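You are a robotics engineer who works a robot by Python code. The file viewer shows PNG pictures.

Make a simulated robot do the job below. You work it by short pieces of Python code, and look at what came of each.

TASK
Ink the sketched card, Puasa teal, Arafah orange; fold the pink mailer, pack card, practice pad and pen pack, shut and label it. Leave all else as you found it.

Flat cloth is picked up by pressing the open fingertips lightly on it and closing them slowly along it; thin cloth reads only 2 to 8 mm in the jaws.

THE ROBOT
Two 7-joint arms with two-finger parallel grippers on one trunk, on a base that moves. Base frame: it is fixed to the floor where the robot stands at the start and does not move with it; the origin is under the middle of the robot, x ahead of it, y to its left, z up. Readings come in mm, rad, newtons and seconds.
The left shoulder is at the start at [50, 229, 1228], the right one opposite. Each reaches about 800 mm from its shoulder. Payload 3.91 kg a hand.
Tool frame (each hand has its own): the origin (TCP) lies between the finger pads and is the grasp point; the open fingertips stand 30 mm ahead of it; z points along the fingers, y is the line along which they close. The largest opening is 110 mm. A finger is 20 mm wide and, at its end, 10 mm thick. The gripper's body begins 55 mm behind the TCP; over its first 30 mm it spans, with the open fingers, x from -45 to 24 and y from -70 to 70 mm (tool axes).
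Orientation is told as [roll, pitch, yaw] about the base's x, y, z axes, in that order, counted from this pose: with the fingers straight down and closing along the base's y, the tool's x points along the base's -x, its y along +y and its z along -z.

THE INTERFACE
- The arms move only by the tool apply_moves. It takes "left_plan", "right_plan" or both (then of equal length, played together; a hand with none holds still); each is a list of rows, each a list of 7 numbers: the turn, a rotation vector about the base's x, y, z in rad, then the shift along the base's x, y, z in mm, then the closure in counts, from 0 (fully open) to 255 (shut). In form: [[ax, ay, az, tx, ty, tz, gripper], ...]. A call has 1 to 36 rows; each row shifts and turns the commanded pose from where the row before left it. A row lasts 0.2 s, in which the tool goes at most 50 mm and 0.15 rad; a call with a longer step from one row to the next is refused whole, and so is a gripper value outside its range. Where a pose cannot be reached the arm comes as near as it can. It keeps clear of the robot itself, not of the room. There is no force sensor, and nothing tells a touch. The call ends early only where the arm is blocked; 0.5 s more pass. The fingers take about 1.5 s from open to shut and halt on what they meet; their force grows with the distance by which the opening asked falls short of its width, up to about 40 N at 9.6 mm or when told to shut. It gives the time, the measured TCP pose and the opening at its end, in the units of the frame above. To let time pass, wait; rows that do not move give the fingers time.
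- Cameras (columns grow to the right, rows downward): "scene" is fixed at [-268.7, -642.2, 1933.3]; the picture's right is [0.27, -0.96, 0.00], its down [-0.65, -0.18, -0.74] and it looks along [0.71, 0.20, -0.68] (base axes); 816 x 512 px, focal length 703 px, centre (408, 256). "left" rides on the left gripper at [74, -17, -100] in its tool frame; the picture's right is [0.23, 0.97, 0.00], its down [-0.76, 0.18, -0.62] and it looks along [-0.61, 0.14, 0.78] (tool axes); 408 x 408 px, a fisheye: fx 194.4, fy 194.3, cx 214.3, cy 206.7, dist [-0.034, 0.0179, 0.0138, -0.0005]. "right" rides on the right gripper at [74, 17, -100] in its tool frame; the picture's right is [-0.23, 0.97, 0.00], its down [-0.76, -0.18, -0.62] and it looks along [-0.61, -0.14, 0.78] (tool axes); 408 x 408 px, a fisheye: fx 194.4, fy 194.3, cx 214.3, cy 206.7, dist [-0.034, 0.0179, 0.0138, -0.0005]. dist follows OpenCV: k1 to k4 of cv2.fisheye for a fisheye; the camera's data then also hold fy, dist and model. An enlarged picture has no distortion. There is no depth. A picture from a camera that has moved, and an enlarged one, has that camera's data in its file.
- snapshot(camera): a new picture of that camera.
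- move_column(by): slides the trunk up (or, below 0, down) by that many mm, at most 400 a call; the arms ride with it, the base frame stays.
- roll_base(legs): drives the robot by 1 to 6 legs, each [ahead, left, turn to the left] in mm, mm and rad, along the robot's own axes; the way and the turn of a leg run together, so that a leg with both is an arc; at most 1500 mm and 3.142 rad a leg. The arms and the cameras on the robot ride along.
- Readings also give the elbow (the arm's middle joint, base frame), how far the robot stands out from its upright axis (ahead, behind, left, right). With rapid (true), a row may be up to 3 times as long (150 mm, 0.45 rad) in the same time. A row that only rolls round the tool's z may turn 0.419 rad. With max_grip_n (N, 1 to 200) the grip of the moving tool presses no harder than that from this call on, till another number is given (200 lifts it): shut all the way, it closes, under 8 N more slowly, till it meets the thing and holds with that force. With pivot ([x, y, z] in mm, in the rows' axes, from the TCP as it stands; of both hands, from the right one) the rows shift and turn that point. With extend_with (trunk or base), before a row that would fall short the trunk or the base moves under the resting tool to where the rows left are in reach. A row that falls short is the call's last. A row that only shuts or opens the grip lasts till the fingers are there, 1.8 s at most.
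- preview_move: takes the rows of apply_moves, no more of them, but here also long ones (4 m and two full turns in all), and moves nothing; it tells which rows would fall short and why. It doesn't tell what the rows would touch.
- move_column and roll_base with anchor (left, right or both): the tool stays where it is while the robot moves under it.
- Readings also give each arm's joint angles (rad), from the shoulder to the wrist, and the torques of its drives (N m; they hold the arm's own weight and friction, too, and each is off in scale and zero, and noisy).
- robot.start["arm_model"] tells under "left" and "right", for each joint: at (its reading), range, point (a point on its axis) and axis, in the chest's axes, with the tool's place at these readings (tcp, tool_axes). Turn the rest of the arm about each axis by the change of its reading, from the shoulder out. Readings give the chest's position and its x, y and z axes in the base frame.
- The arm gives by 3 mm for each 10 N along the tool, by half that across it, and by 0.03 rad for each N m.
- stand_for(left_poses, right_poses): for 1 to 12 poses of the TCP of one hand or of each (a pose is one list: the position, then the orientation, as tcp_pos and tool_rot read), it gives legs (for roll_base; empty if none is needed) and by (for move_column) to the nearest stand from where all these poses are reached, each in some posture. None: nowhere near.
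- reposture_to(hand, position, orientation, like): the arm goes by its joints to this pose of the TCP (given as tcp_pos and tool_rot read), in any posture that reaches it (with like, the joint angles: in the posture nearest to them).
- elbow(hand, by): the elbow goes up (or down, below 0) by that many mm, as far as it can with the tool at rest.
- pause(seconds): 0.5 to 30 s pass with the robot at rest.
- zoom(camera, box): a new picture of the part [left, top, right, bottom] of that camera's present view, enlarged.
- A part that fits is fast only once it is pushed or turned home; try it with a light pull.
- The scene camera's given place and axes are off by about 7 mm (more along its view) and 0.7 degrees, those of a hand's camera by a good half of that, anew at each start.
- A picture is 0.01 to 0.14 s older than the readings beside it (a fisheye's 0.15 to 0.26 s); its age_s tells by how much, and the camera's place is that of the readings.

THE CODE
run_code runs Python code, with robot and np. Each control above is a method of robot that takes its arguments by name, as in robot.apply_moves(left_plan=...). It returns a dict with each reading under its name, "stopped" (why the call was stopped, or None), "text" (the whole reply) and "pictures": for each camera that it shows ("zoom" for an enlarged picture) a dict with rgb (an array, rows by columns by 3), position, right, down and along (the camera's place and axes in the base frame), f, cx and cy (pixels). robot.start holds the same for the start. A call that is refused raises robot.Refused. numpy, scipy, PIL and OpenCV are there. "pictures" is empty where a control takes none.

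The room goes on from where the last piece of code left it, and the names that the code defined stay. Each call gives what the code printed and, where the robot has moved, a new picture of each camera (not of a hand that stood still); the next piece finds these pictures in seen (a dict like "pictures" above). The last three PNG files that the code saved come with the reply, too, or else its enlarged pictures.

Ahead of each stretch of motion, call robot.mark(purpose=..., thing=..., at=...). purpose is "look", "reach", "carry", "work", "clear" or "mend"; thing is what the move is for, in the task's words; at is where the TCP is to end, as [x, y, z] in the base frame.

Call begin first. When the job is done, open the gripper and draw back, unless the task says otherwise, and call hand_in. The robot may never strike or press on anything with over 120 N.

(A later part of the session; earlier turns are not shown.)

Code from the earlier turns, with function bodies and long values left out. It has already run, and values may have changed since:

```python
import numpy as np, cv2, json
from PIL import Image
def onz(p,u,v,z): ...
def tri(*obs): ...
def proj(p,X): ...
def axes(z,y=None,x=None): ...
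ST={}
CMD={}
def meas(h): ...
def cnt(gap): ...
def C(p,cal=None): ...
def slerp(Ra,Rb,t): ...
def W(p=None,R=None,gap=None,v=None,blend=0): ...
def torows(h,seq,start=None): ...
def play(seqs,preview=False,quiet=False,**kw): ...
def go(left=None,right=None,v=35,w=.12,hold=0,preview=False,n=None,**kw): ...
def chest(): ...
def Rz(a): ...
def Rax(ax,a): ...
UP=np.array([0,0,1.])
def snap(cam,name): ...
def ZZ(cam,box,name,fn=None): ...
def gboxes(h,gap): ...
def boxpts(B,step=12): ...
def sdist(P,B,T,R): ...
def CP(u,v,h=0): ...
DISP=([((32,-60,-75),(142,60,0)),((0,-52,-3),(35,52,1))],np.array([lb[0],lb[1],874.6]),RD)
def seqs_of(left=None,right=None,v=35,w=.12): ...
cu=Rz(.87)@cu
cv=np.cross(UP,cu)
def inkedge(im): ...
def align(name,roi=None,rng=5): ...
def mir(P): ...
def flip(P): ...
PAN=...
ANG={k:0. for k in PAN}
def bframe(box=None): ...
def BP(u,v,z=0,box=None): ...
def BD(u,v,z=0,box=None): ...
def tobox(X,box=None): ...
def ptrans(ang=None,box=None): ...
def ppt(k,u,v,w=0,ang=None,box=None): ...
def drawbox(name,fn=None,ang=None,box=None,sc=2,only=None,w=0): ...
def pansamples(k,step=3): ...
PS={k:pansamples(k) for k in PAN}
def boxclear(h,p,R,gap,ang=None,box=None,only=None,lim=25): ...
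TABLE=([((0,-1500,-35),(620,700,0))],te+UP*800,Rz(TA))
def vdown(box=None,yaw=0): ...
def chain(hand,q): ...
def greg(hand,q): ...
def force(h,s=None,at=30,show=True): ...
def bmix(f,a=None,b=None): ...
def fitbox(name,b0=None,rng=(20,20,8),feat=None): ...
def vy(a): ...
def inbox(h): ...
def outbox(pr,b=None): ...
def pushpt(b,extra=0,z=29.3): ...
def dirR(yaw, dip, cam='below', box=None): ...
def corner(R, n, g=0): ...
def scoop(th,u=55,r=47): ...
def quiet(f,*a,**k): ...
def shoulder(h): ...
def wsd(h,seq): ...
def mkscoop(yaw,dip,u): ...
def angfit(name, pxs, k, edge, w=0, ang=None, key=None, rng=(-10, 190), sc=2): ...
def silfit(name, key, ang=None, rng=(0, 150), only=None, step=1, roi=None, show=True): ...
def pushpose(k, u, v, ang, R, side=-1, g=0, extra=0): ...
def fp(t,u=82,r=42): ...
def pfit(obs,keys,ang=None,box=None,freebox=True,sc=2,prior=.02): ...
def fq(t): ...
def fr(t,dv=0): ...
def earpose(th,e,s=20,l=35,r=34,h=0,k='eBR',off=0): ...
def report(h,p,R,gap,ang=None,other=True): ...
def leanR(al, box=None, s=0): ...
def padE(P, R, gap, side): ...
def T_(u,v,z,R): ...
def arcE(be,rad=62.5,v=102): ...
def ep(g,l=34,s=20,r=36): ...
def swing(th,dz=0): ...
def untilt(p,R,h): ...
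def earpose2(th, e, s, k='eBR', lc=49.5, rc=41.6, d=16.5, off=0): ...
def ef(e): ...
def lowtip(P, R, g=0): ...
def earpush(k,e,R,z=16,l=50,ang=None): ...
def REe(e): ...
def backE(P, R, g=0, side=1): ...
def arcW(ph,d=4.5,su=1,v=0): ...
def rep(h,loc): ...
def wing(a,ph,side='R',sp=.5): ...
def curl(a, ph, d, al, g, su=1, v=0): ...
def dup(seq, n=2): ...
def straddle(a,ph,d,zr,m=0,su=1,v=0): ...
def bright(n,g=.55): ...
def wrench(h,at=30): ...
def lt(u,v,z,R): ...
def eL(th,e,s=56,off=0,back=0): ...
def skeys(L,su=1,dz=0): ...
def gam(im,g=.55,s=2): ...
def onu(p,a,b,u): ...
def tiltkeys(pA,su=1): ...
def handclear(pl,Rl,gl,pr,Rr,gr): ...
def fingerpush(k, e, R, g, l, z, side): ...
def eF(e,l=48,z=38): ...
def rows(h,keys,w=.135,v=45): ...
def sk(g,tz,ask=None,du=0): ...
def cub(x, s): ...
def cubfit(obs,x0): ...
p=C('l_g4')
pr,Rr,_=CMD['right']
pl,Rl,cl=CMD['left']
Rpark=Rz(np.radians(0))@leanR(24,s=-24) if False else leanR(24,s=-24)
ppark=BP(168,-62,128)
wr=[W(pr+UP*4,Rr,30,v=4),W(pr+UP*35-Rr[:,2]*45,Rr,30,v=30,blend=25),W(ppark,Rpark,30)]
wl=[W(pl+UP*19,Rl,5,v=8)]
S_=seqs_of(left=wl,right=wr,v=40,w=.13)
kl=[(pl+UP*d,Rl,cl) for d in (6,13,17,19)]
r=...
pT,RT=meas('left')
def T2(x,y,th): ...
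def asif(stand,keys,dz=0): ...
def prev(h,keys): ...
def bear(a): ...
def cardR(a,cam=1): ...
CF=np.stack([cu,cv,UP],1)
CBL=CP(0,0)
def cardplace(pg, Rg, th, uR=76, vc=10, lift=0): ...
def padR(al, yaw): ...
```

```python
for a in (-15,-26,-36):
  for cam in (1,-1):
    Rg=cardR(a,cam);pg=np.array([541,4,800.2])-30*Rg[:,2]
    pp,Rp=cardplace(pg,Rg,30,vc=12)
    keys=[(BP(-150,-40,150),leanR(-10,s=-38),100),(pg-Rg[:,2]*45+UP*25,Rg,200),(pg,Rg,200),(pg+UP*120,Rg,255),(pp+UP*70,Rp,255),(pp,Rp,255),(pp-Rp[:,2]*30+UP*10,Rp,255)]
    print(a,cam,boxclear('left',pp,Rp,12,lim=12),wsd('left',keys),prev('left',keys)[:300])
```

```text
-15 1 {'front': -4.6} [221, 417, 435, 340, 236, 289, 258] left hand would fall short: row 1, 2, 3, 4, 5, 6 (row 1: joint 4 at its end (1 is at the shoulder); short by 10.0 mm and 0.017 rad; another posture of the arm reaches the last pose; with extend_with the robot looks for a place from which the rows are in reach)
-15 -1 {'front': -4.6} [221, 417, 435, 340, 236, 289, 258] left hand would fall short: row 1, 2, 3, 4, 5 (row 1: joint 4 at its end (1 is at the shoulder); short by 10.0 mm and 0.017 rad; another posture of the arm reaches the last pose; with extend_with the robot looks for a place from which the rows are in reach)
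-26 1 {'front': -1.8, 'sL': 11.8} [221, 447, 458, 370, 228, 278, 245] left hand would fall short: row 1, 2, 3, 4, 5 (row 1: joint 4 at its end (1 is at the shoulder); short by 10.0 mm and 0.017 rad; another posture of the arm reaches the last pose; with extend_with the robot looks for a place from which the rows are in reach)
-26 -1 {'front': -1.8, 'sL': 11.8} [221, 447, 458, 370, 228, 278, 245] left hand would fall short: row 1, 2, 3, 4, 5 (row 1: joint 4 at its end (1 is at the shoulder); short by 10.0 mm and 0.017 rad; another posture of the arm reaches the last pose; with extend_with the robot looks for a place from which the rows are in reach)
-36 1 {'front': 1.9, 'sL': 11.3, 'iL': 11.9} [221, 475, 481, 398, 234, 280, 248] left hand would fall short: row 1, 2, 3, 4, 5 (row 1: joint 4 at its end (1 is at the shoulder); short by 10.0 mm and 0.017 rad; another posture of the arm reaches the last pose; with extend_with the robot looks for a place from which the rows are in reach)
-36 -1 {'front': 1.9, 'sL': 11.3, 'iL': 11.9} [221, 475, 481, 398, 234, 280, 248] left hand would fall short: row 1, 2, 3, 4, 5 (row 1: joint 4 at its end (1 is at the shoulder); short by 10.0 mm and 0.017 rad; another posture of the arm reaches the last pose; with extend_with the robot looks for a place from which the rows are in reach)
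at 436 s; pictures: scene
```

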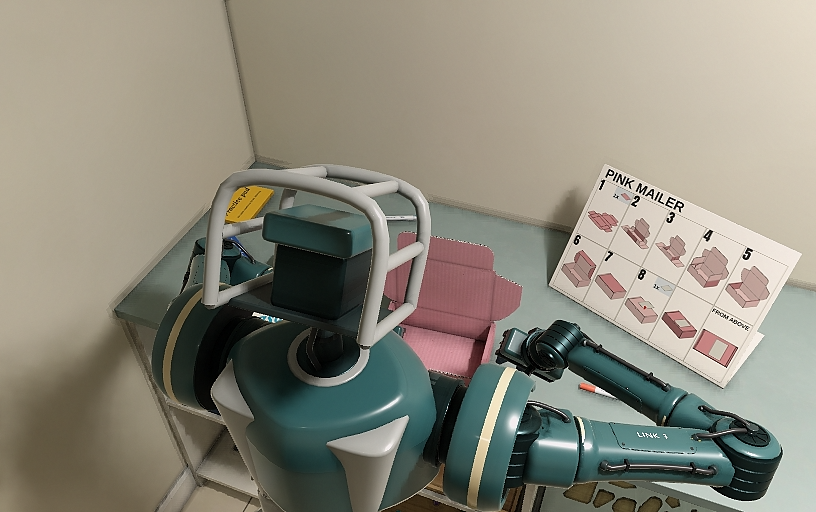

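```python
cur=(207.2,-392.1,-0.101)
def cardkeys(a,cam,th=30):
    Rg=cardR(a,cam);pg=np.array([541,4,800.2])-30*Rg[:,2]
    pp,Rp=cardplace(pg,Rg,th,vc=12)
    return [(BP(-112,-15,105),leanR(-8,s=-25),200),(BP(-260,-40,100),slerp(leanR(-8,s=-25),Rg,.35),200),(pg-Rg[:,2]*45+UP*25,Rg,200),(pg,Rg,200),(pg+UP*90+np.array([0,-30,0]),Rg,255),(pp+UP*45+np.array([20,60,0]),slerp(Rg,Rp,.6),255),(pp,Rp,255),(pp-Rp[:,2]*25+UP*3,Rp,255)]
for dz in (0,70):
 for a in (-20,-32):
  for cam in (1,-1):
    keys=asif(cur,cardkeys(a,cam),dz)
    print(dz,a,cam,wsd('left',keys),prev('left',keys)[:230])
```

```text
0 -20 1 [294, 240, 432, 446, 356, 254, 281, 258] every row is in reach
0 -20 -1 [294, 215, 432, 446, 356, 254, 281, 258] left hand would fall short: row 2, 3 (row 2: joint 4 at its end (1 is at the shoulder); short by 40.0 mm and 0.209 rad; another posture of the arm reaches the last pose; with extend_with the robot looks for a place from which the 
0 -32 1 [294, 248, 465, 473, 387, 257, 276, 253] every row is in reach
0 -32 -1 [294, 215, 465, 473, 387, 257, 276, 253] left hand would fall short: row 2, 3 (row 2: joint 4 at its end (1 is at the shoulder); short by 48.0 mm and 0.244 rad; another posture of the arm reaches the last pose; with extend_with the robot looks for a place from which the 
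70 -20 1 [323, 286, 489, 505, 413, 313, 339, 319] every row is in reach
70 -20 -1 [323, 266, 489, 505, 413, 313, 339, 319] every row is in reach
70 -32 1 [323, 293, 519, 529, 439, 313, 332, 310] every row is in reach
70 -32 -1 [323, 268, 519, 529, 439, 313, 332, 310] every row is in reach
at 436 s; pictures: scene
```

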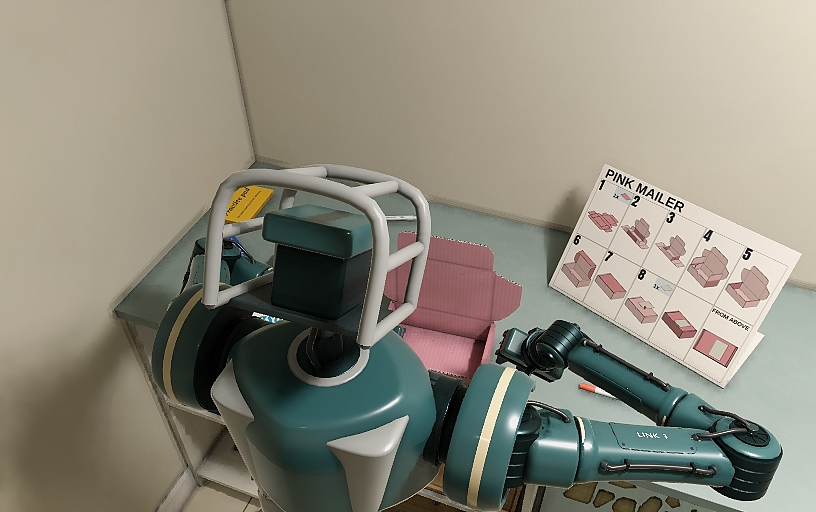

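```python
def envclear(h,p_,R_,gap):
    P=boxpts(gboxes(h,gap),8)@R_.T+p_
    return dict(tab=round(sdist(P,*TABLE).min()),disp=round(sdist(P,*DISP).min()))
Rg=cardR(-20,1);pg=np.array([541,4,800.2])-30*Rg[:,2]
pl,Rl,cl=CMD['left']
ppre=pg-Rg[:,2]*34+UP*16
wl=[W(pl+UP*35-Rl[:,2]*32,slerp(Rl,leanR(-8,s=-25),.5),30,v=28,blend=20),W(BP(-135,-22,112),leanR(-8,s=-25),30,blend=25),W(BP(-270,-45,95),slerp(leanR(-8,s=-25),Rg,.35),30,blend=50),W(ppre,Rg,30)]
sq=[(pl,Rl,cnt(30))]+seqs_of(left=wl,v=45,w=.14)['left']
for p_,R_,c in sq:
    g=110*(1-c/255);rp=report('left',p_,R_,g);print(np.round(p_),envclear('left',p_,R_,g),rp['ws'],rp['box'])
r=play({'left':sq},preview=True)
```

```text
[ 627. -327.  840.] {'tab': 10, 'disp': 167} 333 {'base': 7.2, 'front': 12.4, 'eFL': 5.7, 'eBL': 13.2, 'oL': 1.5, 'sL': -0.1, 'iL': 1.4}
[ 623. -327.  853.] {'tab': 22, 'disp': 171} 323 {'eFL': 13.1, 'eBL': 13.2, 'oL': 10.7, 'sL': 10.7, 'iL': 9.2}
[ 615. -327.  878.] {'tab': 46, 'disp': 179} 306 {'eFL': 13.0, 'eBL': 12.6, 'oL': 9.8, 'sL': 11.3, 'iL': 9.9}
[ 606. -317.  904.] {'tab': 71, 'disp': 181} 287 {'oL': 11.8, 'sL': 7.2, 'iL': 7.8}
[ 599. -283.  910.] {'tab': 74, 'disp': 159} 265 {}
[ 593. -250.  906.] {'tab': 68, 'disp': 140} 246 {}
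[ 588. -218.  902.] {'tab': 63, 'disp': 126} 236 {}
[ 582. -187.  897.] {'tab': 58, 'disp': 119} 236 {}
[ 573. -159.  890.] {'tab': 51, 'disp': 121} 245 {}
[ 562. -133.  881.] {'tab': 43, 'disp': 126} 260 {}
[ 550. -108.  872.] {'tab': 34, 'disp': 136} 281 {}
[537. -84. 861.] {'tab': 25, 'disp': 151} 306 {}
[525. -59. 851.] {'tab': 17, 'disp': 168} 333 {}
[512. -35. 841.] {'tab': 13, 'disp': 186} 363 {}
[500. -11. 831.] {'tab': 17, 'disp': 204} 392 {}
[487.  14. 821.] {'tab': 29, 'disp': 223} 421 {}
[481.  26. 816.] {'tab': 36, 'disp': 234} 436 {}
17 rows; every row is in reach
at 436 s; pictures: scene
```

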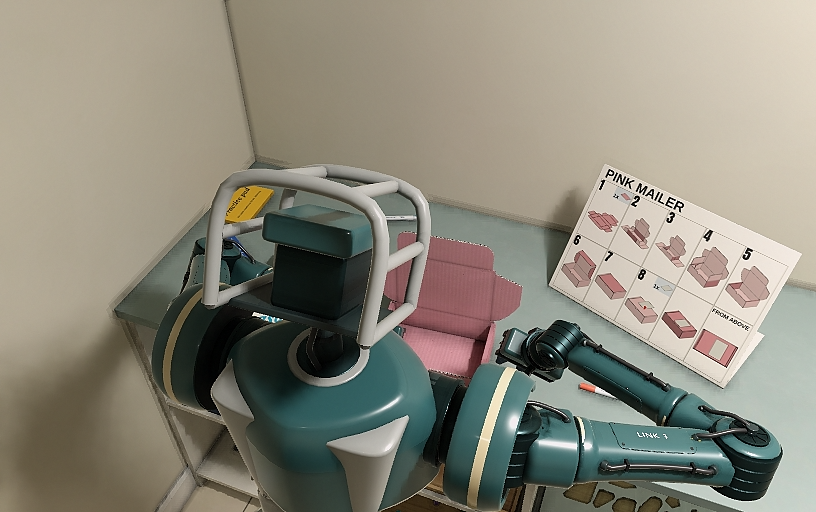

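```python
Rm=leanR(-8,s=-22)
wl=[W(pl+UP*37-Rl[:,2]*32,slerp(Rl,Rm,.5),30,v=28,blend=20),W(BP(-135,-15,113),Rm,30,blend=25),W(BP(-265,-32,98),slerp(Rm,Rg,.33),30,blend=50),W(np.array([506,-48,862.]),slerp(Rm,Rg,.8),30,blend=35),W(ppre,Rg,30)]
sq=[(pl,Rl,cnt(30))]+seqs_of(left=wl,v=45,w=.14)['left']
print([(envclear('left',p_,R_,30)['tab'],wsd('left',[(p_,R_,0)])[0]) for p_,R_,c in sq])
r=play({'left':sq},preview=True)
if 'every row' in r['text']:
    robot.mark(purpose='clear',thing='pink mailer left side wall',at=[float(x) for x in sq[4][0]])
    r=play({'left':sq[:5]},quiet=True,max_grip_n=200);snap('right','r_h2');snap('left','l_h2')
    robot.mark(purpose='reach',thing='card',at=[float(x) for x in ppre])
    r=play({'left':sq[5:14]},quiet=True);snap('left','l_c1')
    r=play({'left':sq[14:]});snap('left','l_c2')
    for i,n in enumerate(['l_c1','l_c2']): Image.fromarray(gam(C(n)['rgb'],1)).save('ab'[i]+'.png')
    ZZ('right',[295,60,365,130],'z1');Image.fromarray(gam(C('z1')['rgb'],.55)).save('c.png')
```

```text
[(10, 333), (22, 323), (47, 307), (71, 293), (75, 280), (70, 260), (65, 249), (60, 246), (55, 250), (49, 258), (44, 271), (39, 290), (34, 312), (30, 339), (25, 375), (30, 416), (36, 436)]
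17 rows; every row is in reach
t=442.8 stop=None base=[207.2, -392.1, -0.101] chest_z=1167
 l p=[479.2  26.5 814.6] rpy=[-1.579, 0.002, 1.218] gap=29.4  err=[-1.7  0.6 -1.6] rerr=[-0.005 -0.007 -0.004] q=[-0.59  0.02  0.92  1.66  2.16 -1.22 -0.27] elbow=[ 118. -128.  905.]
 r p=[ 560.6 -603.3  928.1] rpy=[0.456, -0.379, -0.18] gap=29.9  err=[ 0.2 -0.2  0.1] rerr=[0.003 0.001 0.004] q=[ 1.21  1.24 -1.52  2.37  1.08 -0.9   1.21] elbow=[ 315. -919. 1128.]
at 443 s; pictures: scene, left, a.png, b.png, c.png
```

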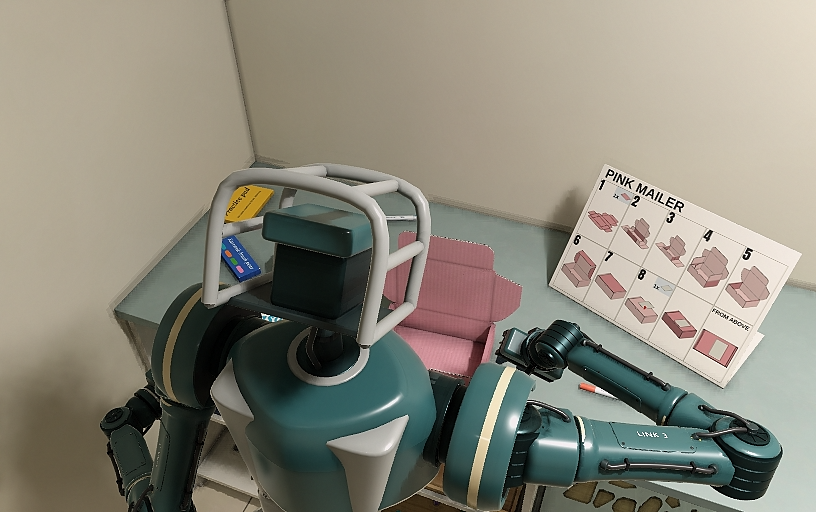

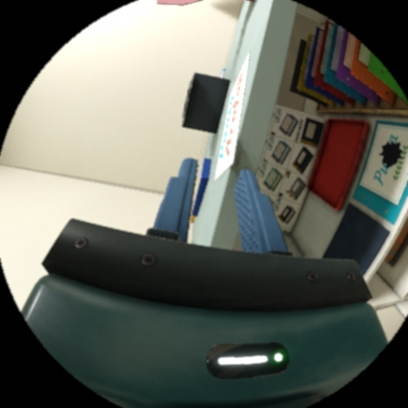

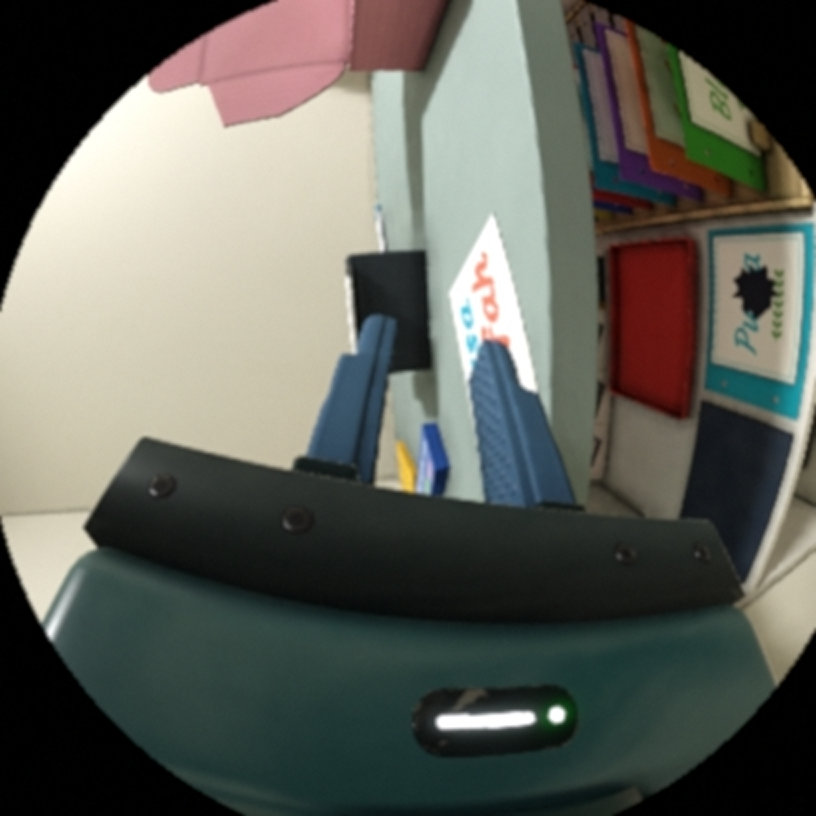

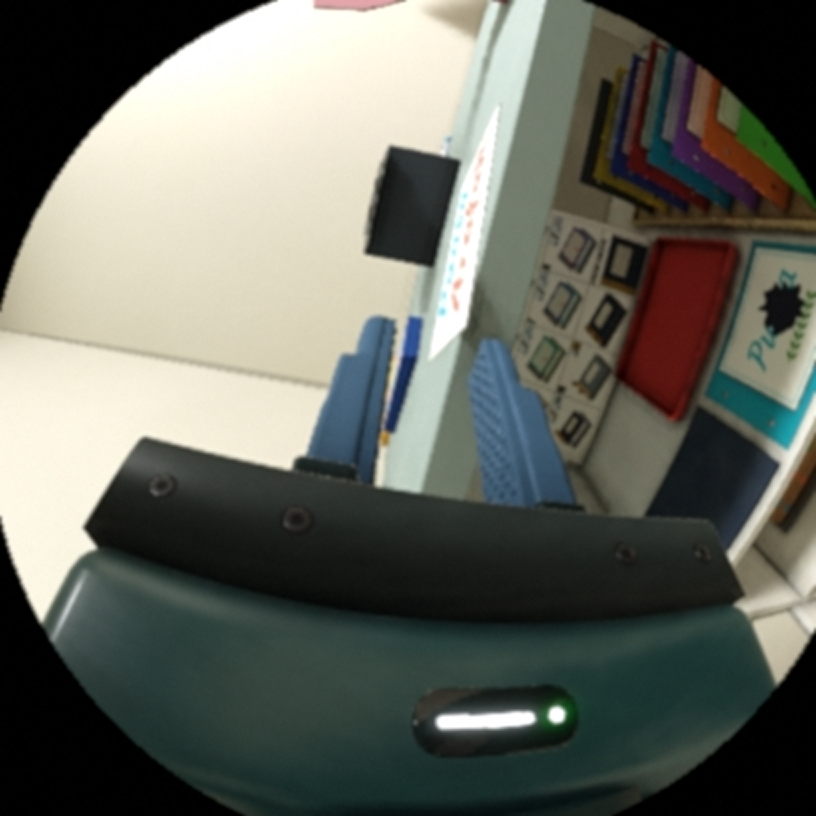

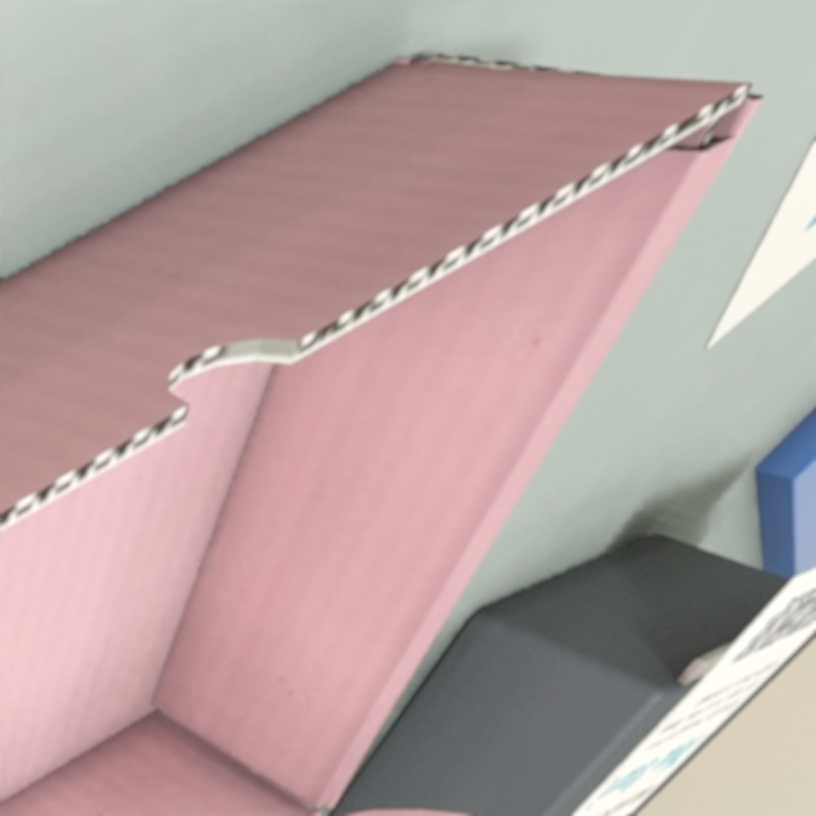

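```python
ZZ('left',[200,120,280,200],'l_c2z');Image.fromarray(gam(C('l_c2z')['rgb'],1.3)).save('a.png')
im=gam(C('l_c1')['rgb'],1.2,8)[1400:1750,1950:2400];Image.fromarray(cv2.resize(im,None,fx=2,fy=2)).save('b.png')
ZZ('right',[350,55,395,100],'r_cz');Image.fromarray(gam(C('r_cz')['rgb'],1)).save('c.png')
for n,(a,b) in (('l_c1',(538,394)),('l_c2',(466,328)),('l_c1',(493,213)),('l_c2',(499,103)),('l_c2',(429,360)),('l_c1',(449,291))): print(n,np.round(onz(C(n),a/2,b/2,800.3),1),np.round(C(n)['position']))
```

```text
l_c1 [553.6 -36.8 800.3] [395. -68. 884.]
l_c2 [532.5   6.5 800.3] [369.  -4. 831.]
l_c1 [ 590.3 -133.1  800.3] [395. -68. 884.]
l_c2 [ 591.8 -135.2  800.3] [369.  -4. 831.]
l_c2 [642.2  41.9 800.3] [369.  -4. 831.]
l_c1 [ 693.8 -100.1  800.3] [395. -68. 884.]
at 443 s; pictures: a.png, b.png, c.png
```

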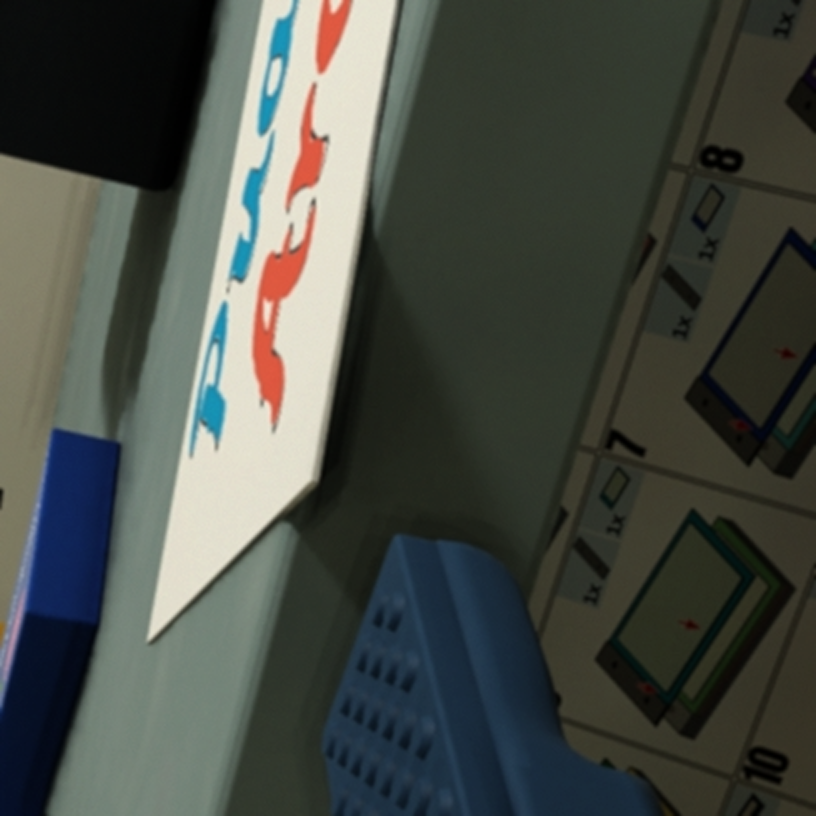

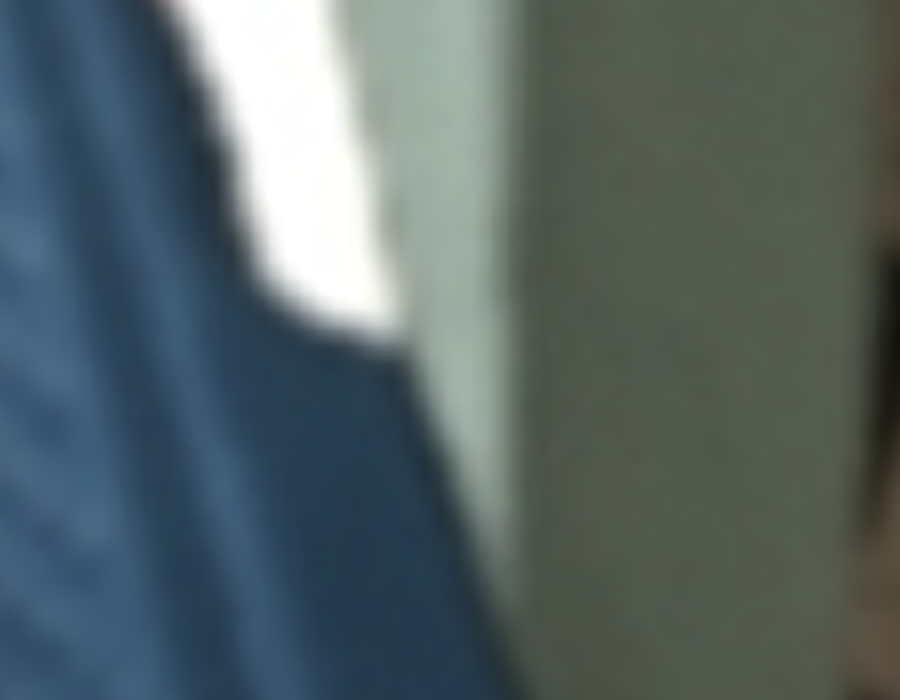

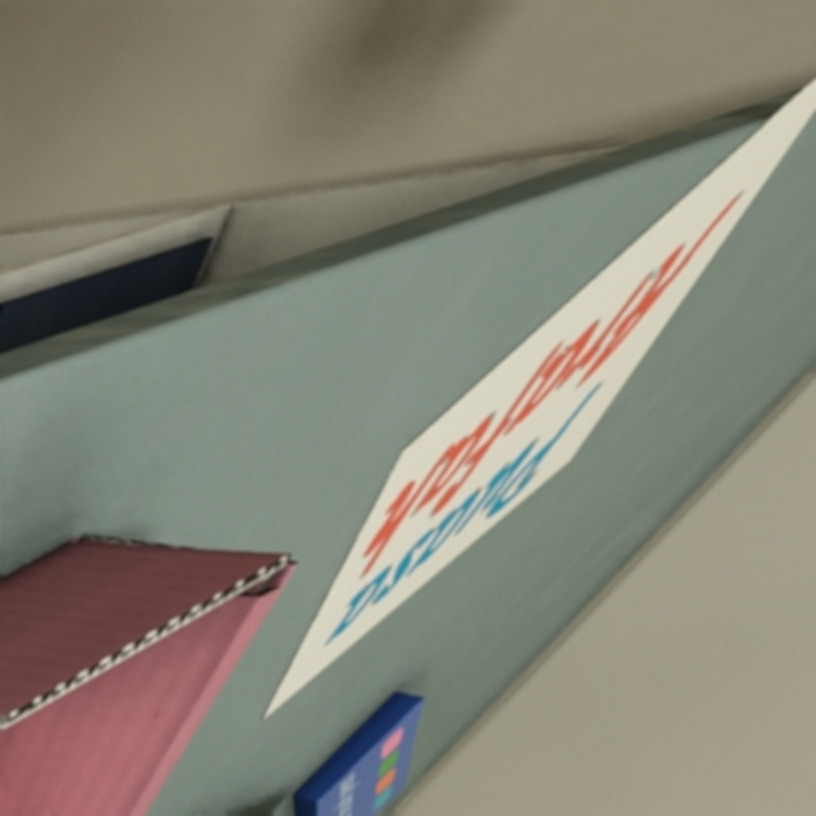

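```python
q=proj(C('r_h2'),np.array([[537,9,800.]]))[0];print(q)
ZZ('right',[q[0]-18,q[1]-14,q[0]+12,q[1]+16],'r_cz2');Image.fromarray(gam(C('r_cz2')['rgb'],.8)).save('a.png')
p=C('l_c2z')
for n,(a,b) in dict(BLtop=(316,479),TL=(147,639),cross1=(375,225),cross2=(283,520),edge1=(432,5),edge2=(232,812),edgeb1=(712,5),edgeb2=(533,590)).items():
    print(n,np.round(onz(p,a/2,b/2,800.8 if n in('BLtop','TL') else 800),1))
p=C('r_cz')
for n,(a,b) in dict(BR=(401,451),TR=(263,718),TL=(570,462),e1=(2,380),e2=(400,242),e3=(760,120)).items():
    X=onz(p,a/2,b/2,800.8 if n[0]!='e' else 800);print(n,np.round(X,1),round(X[0]-546.5-.099*X[1],1))
```

```text
[400.1068  33.6891]
Traceback (most recent call last):
  File "code218", line 2, in <module>
    ZZ('right',[q[0]-18,q[1]-14,q[0]+12,q[1]+16],'r_cz2');Image.fromarray(gam(C('r_cz2')['rgb'],.8)).save('a.png')
    ~~^^^^^^^^^^^^^^^^^^^^^^^^^^^^^^^^^^^^^^^^^^^^^^^^^^^
  File "code23", line 17, in ZZ
    def ZZ(cam,box,name,fn=None): return fuse(_ZZ(cam,box,name,fn))
                                              ~~~^^^^^^^^^^^^^^^^^
  File "code12", line 24, in ZZ
    r=robot.zoom(camera=cam,box=[float(b) for b in box]);p=dict(r['pictures']['zoom']);p['cam']=cam;p['st']=dict(ST);PICS[name]=p
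Refused: 412.1068333795858 is not a number from 0 to 408
at 443 s; pictures: none, as the robot has not moved
```

```python
ZZ('right',[372,22,408,62],'r_cz2');Image.fromarray(gam(C('r_cz2')['rgb'],.8)).save('a.png')
p=C('l_c2z')
for n,(a,b) in dict(BLtop=(316,479),TL=(147,639),cross1=(375,225),cross2=(283,520),edge1=(432,5),edge2=(232,812),edgeb1=(712,5),edgeb2=(533,590)).items():
    print(n,np.round(onz(p,a/2,b/2,800.8 if n in('BLtop','TL') else 800),1))
p=C('r_cz')
for n,(a,b) in dict(BR=(401,451),TR=(263,718),TL=(570,462),e1=(2,380),e2=(400,242),e3=(760,120)).items():
    X=onz(p,a/2,b/2,800.8 if n[0]!='e' else 800);print(n,np.round(X,1),round(X[0]-546.5-.099*X[1],1))
```

```text
BLtop [530.4   5.7 800.8]
TL [636.   41.3 800.8]
cross1 [536.4 -17.1 800. ]
cross2 [546.9  11.4 800. ]
edge1 [535.1 -35.5 800. ]
edge2 [535.6  39.7 800. ]
edgeb1 [462.1 -24.9 800. ]
edgeb2 [463.6   5.  800. ]
BR [ 584.  -138.4  800.8] 51.2
TR [ 681.6 -102.1  800.8] 145.2
TL [634.4  38.  800.8] 84.1
e1 [ 508.9 -377.2  800. ] -0.2
e2 [ 524.2 -219.7  800. ] -0.6
e3 [543.1 -31.  800. ] -0.4
at 443 s; pictures: a.png
```

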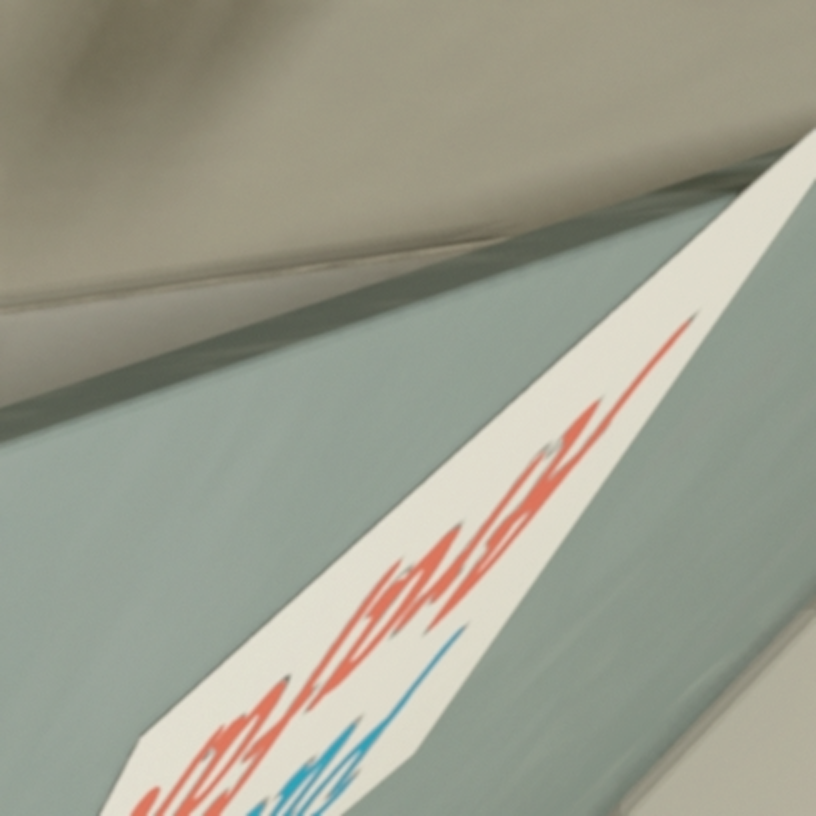

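```python
CBL=np.array([536.3,5.3,799.5]);ang_=np.arctan2(-136-4.3,584-536.3);cu_=np.array([np.cos(ang_),np.sin(ang_),0]);cv_=np.cross(UP,cu_);CF=np.stack([cu_,cv_,UP],1);print(np.degrees(ang_))
def cardplace2(pg,Rg,th,uc=0,vB=64,lift=0,yaw=0):
    A_=Rax(UP,yaw)@bframe()[1];Rc=Rax(A_[:,0],-th)@A_;o=BP(uc,vB,3.5+lift)-Rc[:,0]*74-Rc[:,1]*105
    M=Rc@CF.T;return o+M@(pg-CBL),M@Rg
def grasp(a):
    Rg=cardR(a,1);d=Rg[:,2];lf=np.cross(UP,d);c=np.array([546.3+.099*9.5-.8,9.5,CBL[2]]);return c-lf*10-30*d,Rg
for a in (-10,-15):
    pg,Rg=grasp(a)
    for th in (30,33):
        pp,Rp=cardplace2(pg,Rg,th)
        keys=[(pg,Rg,200),(pg+UP*90+np.array([0,-30,0]),Rg,255),(pp+UP*45+np.array([15,60,0]),slerp(Rg,Rp,.6),255),(pp,Rp,255),(pp-Rp[:,2]*18,Rp,255)]
        print(a,th,np.round(pg,1),np.round(tobox(pp)),boxclear('left',pp,Rp,10,lim=14),wsd('left',keys),prev('left',keys)[:260])
```

```text
-71.2226989077824
-10 30 [515.2   4.9 799.5] [-80. -44.  66.] {'front': -7.6, 'eFL': 1.9, 'oL': 3.2, 'sL': 0.1, 'iL': -0.9} [424, 332, 256, 284, 267] every row is in reach
-10 33 [515.2   4.9 799.5] [-80. -41.  72.] {'front': 0.1, 'eFL': 3.3, 'oL': 3.7, 'sL': 0.4, 'iL': -0.5} [424, 332, 250, 278, 261] every row is in reach
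-15 30 [514.9   7.6 799.5] [-83. -44.  66.] {'front': -7.6, 'eFL': -3.6, 'oL': -2.5, 'sL': -5.0, 'iL': -6.1} [433, 342, 258, 287, 271] every row is in reach
-15 33 [514.9   7.6 799.5] [-83. -40.  71.] {'front': 0.1, 'eFL': -0.0, 'oL': -1.0, 'sL': -3.9, 'iL': -3.8} [433, 342, 253, 282, 265] every row is in reach
at 443 s; pictures: scene
```

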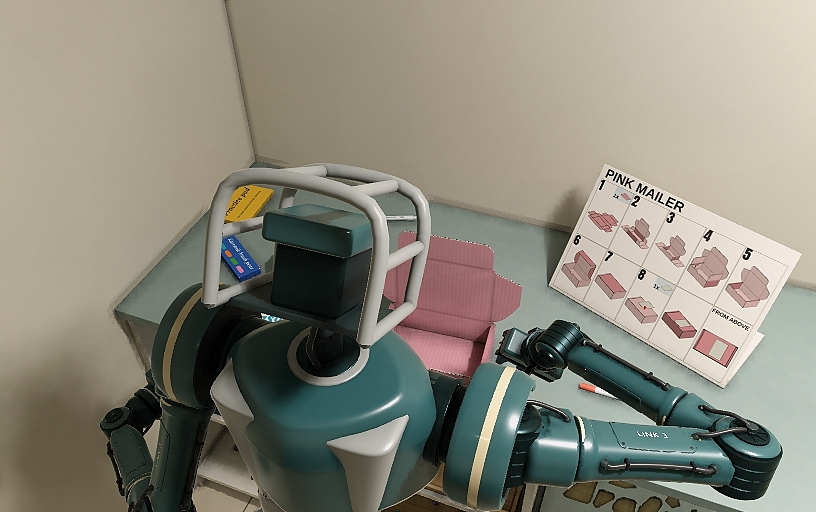

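```python
pg,Rg=grasp(-10)
tg=pg+UP*1.0
wl=[W(tg-Rg[:,2]*16+UP*1,Rg,16,v=18,blend=8),W(tg,Rg,14,v=9)]
robot.mark(purpose='reach',thing='card',at=[float(x) for x in tg])
r=go(left=wl,v=18,w=.1);force('left')
ZZ('left',[195,135,255,195],'l_c3z');Image.fromarray(gam(C('l_c3z')['rgb'],1)).save('a.png')
pT,RT=meas('left');p=C('l_c3z');print(np.round(proj(p,np.array([CBL+UP*.4,pT+RT@np.array([10,7,30]),pT+RT@np.array([-10,7,30])]))*2))
```

```text
t=444.8 stop=None base=[207.2, -392.1, -0.101] chest_z=1167
 l p=[514.5   4.8 799.8] rpy=[-1.573, 0.002, 1.4] gap=13.6  err=[-0.7 -0.1 -0.7] rerr=[-0.002 -0.002  0.004] q=[-0.61 -0.03  0.75  1.74  2.22 -0.9  -0.39] elbow=[ 115. -148.  905.]
 r p=[ 560.5 -603.2  928.1] rpy=[0.456, -0.379, -0.18] gap=29.9  err=[ 0.1 -0.1  0.1] rerr=[0.003 0.001 0.004] q=[ 1.21  1.24 -1.52  2.37  1.08 -0.9   1.21] elbow=[ 315. -919. 1128.]
left force on hand (box u,v,z) [ 0.1 -0.3  1.3] dtau [ 1.46  0.37  0.54 -1.65 -0.21 -0.13 -0.02]
[[277. 712.]
 [459. 440.]
 [368. 737.]]
at 445 s; pictures: scene, left, a.png
```

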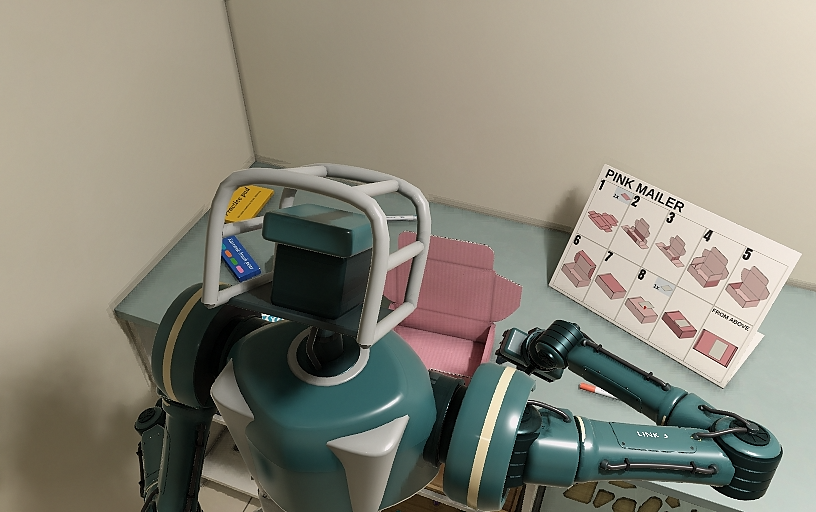

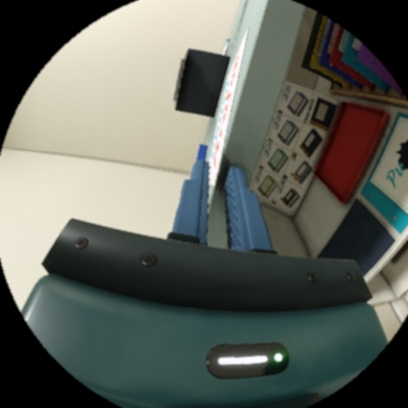

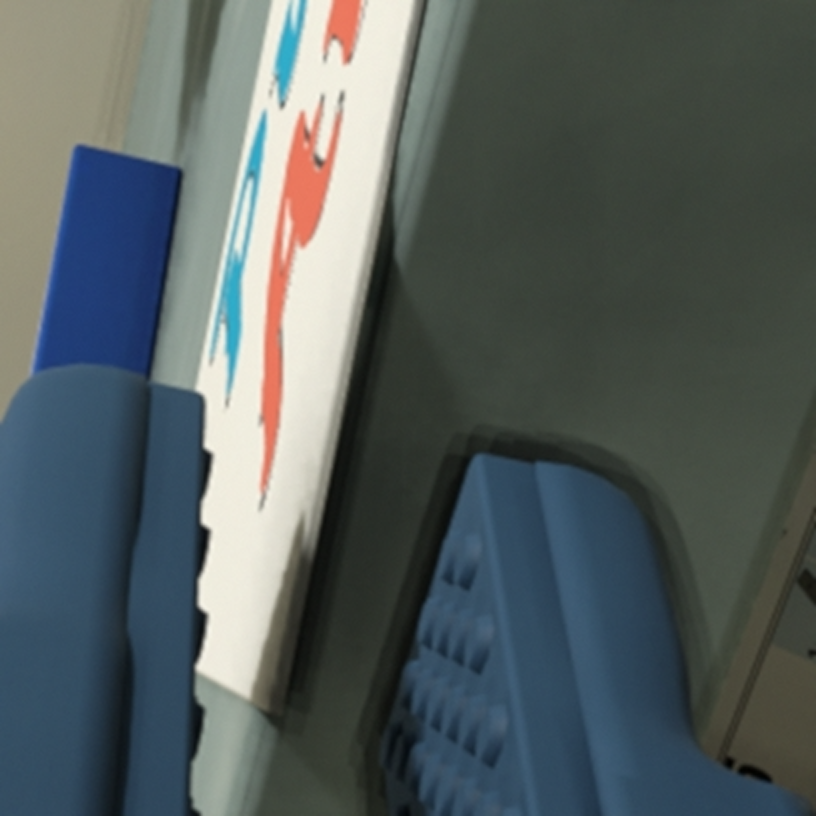

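```python
p_,R_,c=CMD['left'];p2=p_+R_[:,2]*1.9
robot.mark(purpose='reach',thing='card',at=[float(x) for x in p2])
r=play({'left':[(p2,R_,cnt(7)),(p2,R_,255.),(p2,R_,255.)]},max_grip_n=200);force('left')
GP=meas('left')
ZZ('left',[195,135,255,195],'l_c4z');Image.fromarray(gam(C('l_c4z')['rgb'],1)).save('a.png')
if 0.0<=ST['left_finger_gap']<2.5:
    tg=p2+UP*32-R_[:,2]*4
    robot.mark(purpose='carry',thing='card',at=[float(x) for x in tg])
    r=play({'left':[(p2+UP*3-R_[:,2]*1.5,R_,255.),(p2+UP*14-R_[:,2]*3,R_,255.),(tg,R_,255.)]})
    snap('left','l_c5');Image.fromarray(gam(C('l_c5')['rgb'],1)).save('b.png')
    ZZ('right',[350,40,408,100],'r_cz3');Image.fromarray(gam(C('r_cz3')['rgb'],.8)).save('c.png')
```

```text
t=445.5 stop=None base=[207.1, -392.1, -0.101] chest_z=1167
 l p=[515.8   5.  801.5] rpy=[-1.575, -0.002, 1.401] gap=0.1  err=[-1.2  0.5  1. ] rerr=[ 0.001 -0.004  0.005] q=[-0.61 -0.03  0.75  1.74  2.22 -0.9  -0.39] elbow=[ 112. -150.  906.]
 r p=[ 560.4 -603.3  928.2] rpy=[0.456, -0.379, -0.18] gap=29.9  err=[-0.  -0.2  0.2] rerr=[0.003 0.001 0.004] q=[ 1.21  1.24 -1.52  2.37  1.08 -0.9   1.21] elbow=[ 315. -919. 1128.]
left force on hand (box u,v,z) [-0.1 -0.1  2.8] dtau [ 1.34  0.43  0.41 -2.58 -0.43 -0.13 -0.05]
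t=446.6 stop=None base=[207.2, -392.1, -0.101] chest_z=1167
 l p=[513.3   6.8 833.2] rpy=[-1.57, 0.0, 1.399] gap=0.1  err=[0.2 1.6 0.7] rerr=[0.    0.001 0.003] q=[-0.66 -0.02  0.76  1.86  2.2  -0.84 -0.29] elbow=[ 100. -146.  915.]
 r p=[ 560.6 -603.2  928.1] rpy=[0.456, -0.379, -0.18] gap=29.9  err=[ 0.2 -0.1  0.1] rerr=[0.003 0.001 0.004] q=[ 1.21  1.24 -1.52  2.37  1.08 -0.9   1.21] elbow=[ 315. -919. 1128.]
at 447 s; pictures: scene, left, a.png, b.png, c.png
```

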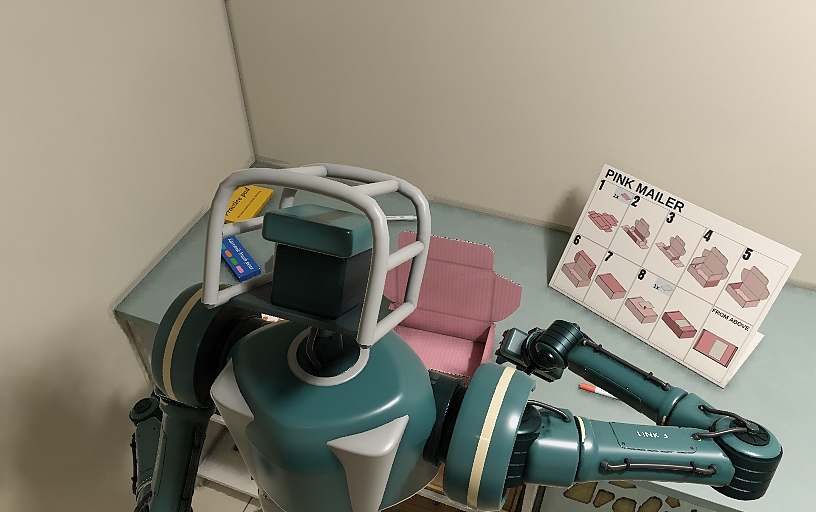

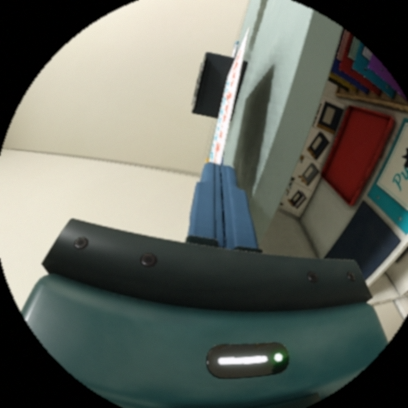

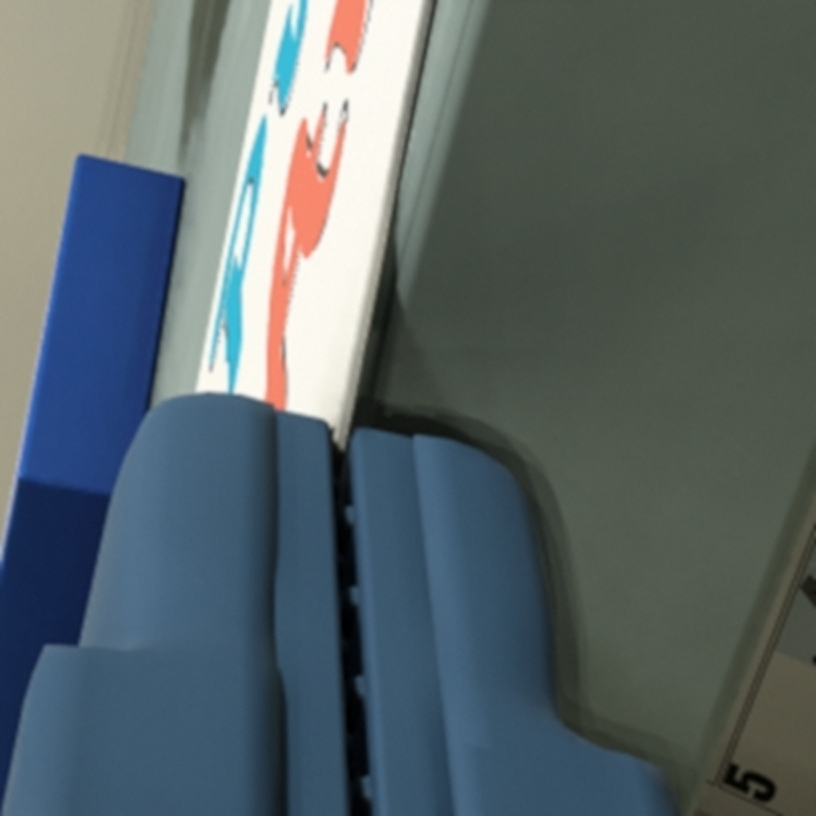

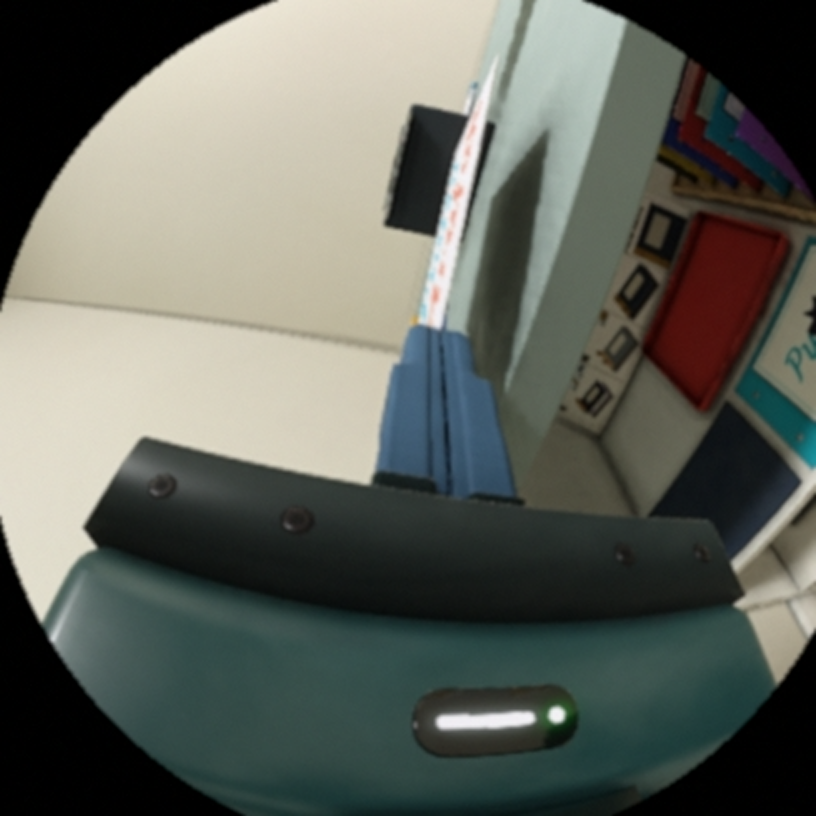

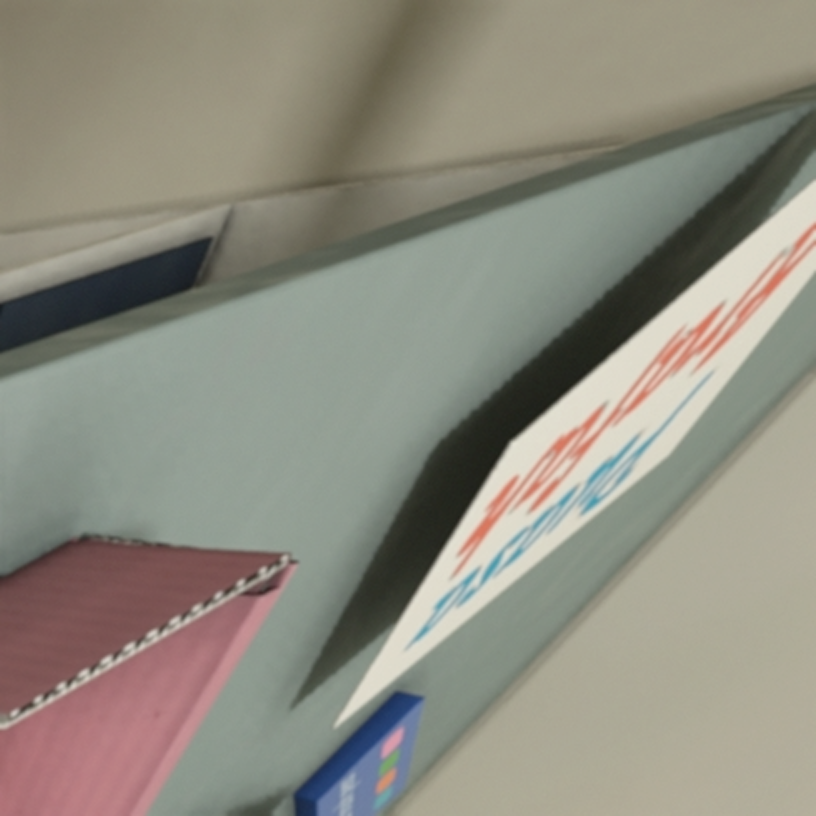

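```python
pG,RG=GP;pG=pG.copy();pG[2]=CBL[2]
CC=np.array([CBL+cu_*a+cv_*b for a,b in((0,0),(148,0),(148,105),(0,105))]);CT_=(CC-pG)@RG   # card corners in the tool frame
pT,RT=meas('left');X=CT_@RT.T+pT
print(np.round(proj(C('l_c5'),X)*2),np.round(proj(C('r_cz3'),X)*2))
for i,(a,b) in enumerate((((498,57),(511,440)),((456,153),(335,727)))):
    Y,e=tri((C('l_c5'),a[0]/2,a[1]/2),(C('r_cz3'),b[0]/2,b[1]/2));print(np.round(Y,1),e,np.round(X[i+1],1))
G2=np.array([[a,b] for a in np.linspace(0,1,16) for b in np.linspace(0,1,12)])
CPT=CT_[0]+G2[:,:1]*(CT_[1]-CT_[0])+G2[:,1:]*(CT_[3]-CT_[0])
from scipy.spatial import cKDTree
def objclear(pts,ang=None,lim=20):
    T=ptrans(ang);t=cKDTree(pts);out={}
    for k in PAN:
        d=t.query(PS[k]@T[k][0].T+T[k][1])[0].min()-1.5
        if d<lim: out[k]=round(float(d),1)
    return out
def cp2(th,uc,vB,lift): return cardplace2(pG,RG,th,uc,vB,lift)
pp,Rp=cp2(36,12,63,1.5)
pa,Ra=cp2(16,-150,44,88);pb,Rb=cp2(20,5,52,78);pc,Rc=cp2(33,12,60,22)
wl=[W(pT+UP*70+np.array([-6,-45,0]),slerp(RT,Ra,.25),blend=40),W(pa,Ra,blend=50),W(pb,Rb,blend=22),W(pc,Rc,v=22,blend=8),W(pp,Rp,v=12)]
sq=seqs_of(left=wl,v=40,w=.1)['left']
for p_,R_,c in sq:
    P=CPT@R_.T+p_;print(np.round(tobox(p_)),wsd('left',[(p_,R_,0)]),'card z',round(P[:,2].min()-800),'disp',round(sdist(P,*DISP).min()),objclear(P),boxclear('left',p_,R_,1,lim=15),envclear('left',p_,R_,1)['tab'],report('left',p_,R_,1)['oth'])
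r=play({'left':sq},preview=True)
```

```text
[[429. 375.]
 [498.  49.]
 [456. 150.]
 [411. 361.]] [[1054.  -16.]
 [ 524.  437.]
 [ 334.  731.]
 [ 668.  460.]]
[ 582.8 -130.4  830.4] [1.4, 1.4] [ 581.2 -133.2  833. ]
[680.3 -97.4 831.7] [0.5, 0.5] [680.6 -99.6 832.4]
[-430. -113.   49.] [375] card z 46 disp 51 {} {} 38 499
[-409. -115.   81.] [336] card z 73 disp 48 {} {} 69 477
[-379. -112.  103.] [301] card z 90 disp 61 {} {} 88 450
[-343. -104.  111.] [277] card z 91 disp 66 {} {} 91 418
[-306.  -94.  116.] [258] card z 91 disp 66 {} {} 86 386
[-269.  -85.  120.] [242] card z 91 disp 67 {} {} 84 354
[-232.  -78.  124.] [230] card z 90 disp 90 {} {} 83 321
[-194.  -73.  125.] [224] card z 89 disp 122 {'sL': 19.0} {} 82 285
[-155.  -71.  125.] [224] card z 87 disp 157 {'oL': 18.0, 'sL': 16.5, 'iL': 18.2} {} 81 247
[-117.  -68.  125.] [230] card z 84 disp 190 {'eBL': 19.5, 'oL': 15.5, 'sL': 14.0, 'iL': 15.6} {} 80 210
[-82. -64. 121.] [243] card z 77 disp 222 {'lid': 18.6} {} 78 174
[-72. -55. 109.] [254] card z 53 disp 230 {'back': 13.3, 'iR': 18.8, 'lid': 18.7} {} 70 159
[-69. -46.  95.] [264] card z 30 disp 232 {'back': 9.6, 'eBR': 19.7, 'sR': 17.5, 'iR': 16.0} {} 62 152
[-68. -40.  83.] [274] card z 12 disp 232 {'base': 7.7, 'back': 6.9, 'eBR': 19.0, 'sR': 16.8, 'iR': 15.3} {} 53 150
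[-68. -38.  78.] [278] card z 5 disp 232 {'base': 0.6, 'back': 5.7, 'eFR': 19.6, 'eBR': 19.0, 'sR': 16.8, 'iR': 15.3} {'front': 12.8, 'sL': 13.9, 'iL': 14.9} 49 150
15 rows; left hand would fall short: row 14 (row 14: joint 5 at its end (1 is at the shoulder); short by 5.0 mm and 0.017 rad; another posture of the arm reaches the last pose; with extend_with the robot looks for a place from which the rows are in reach)
at 447 s; pictures: scene
```

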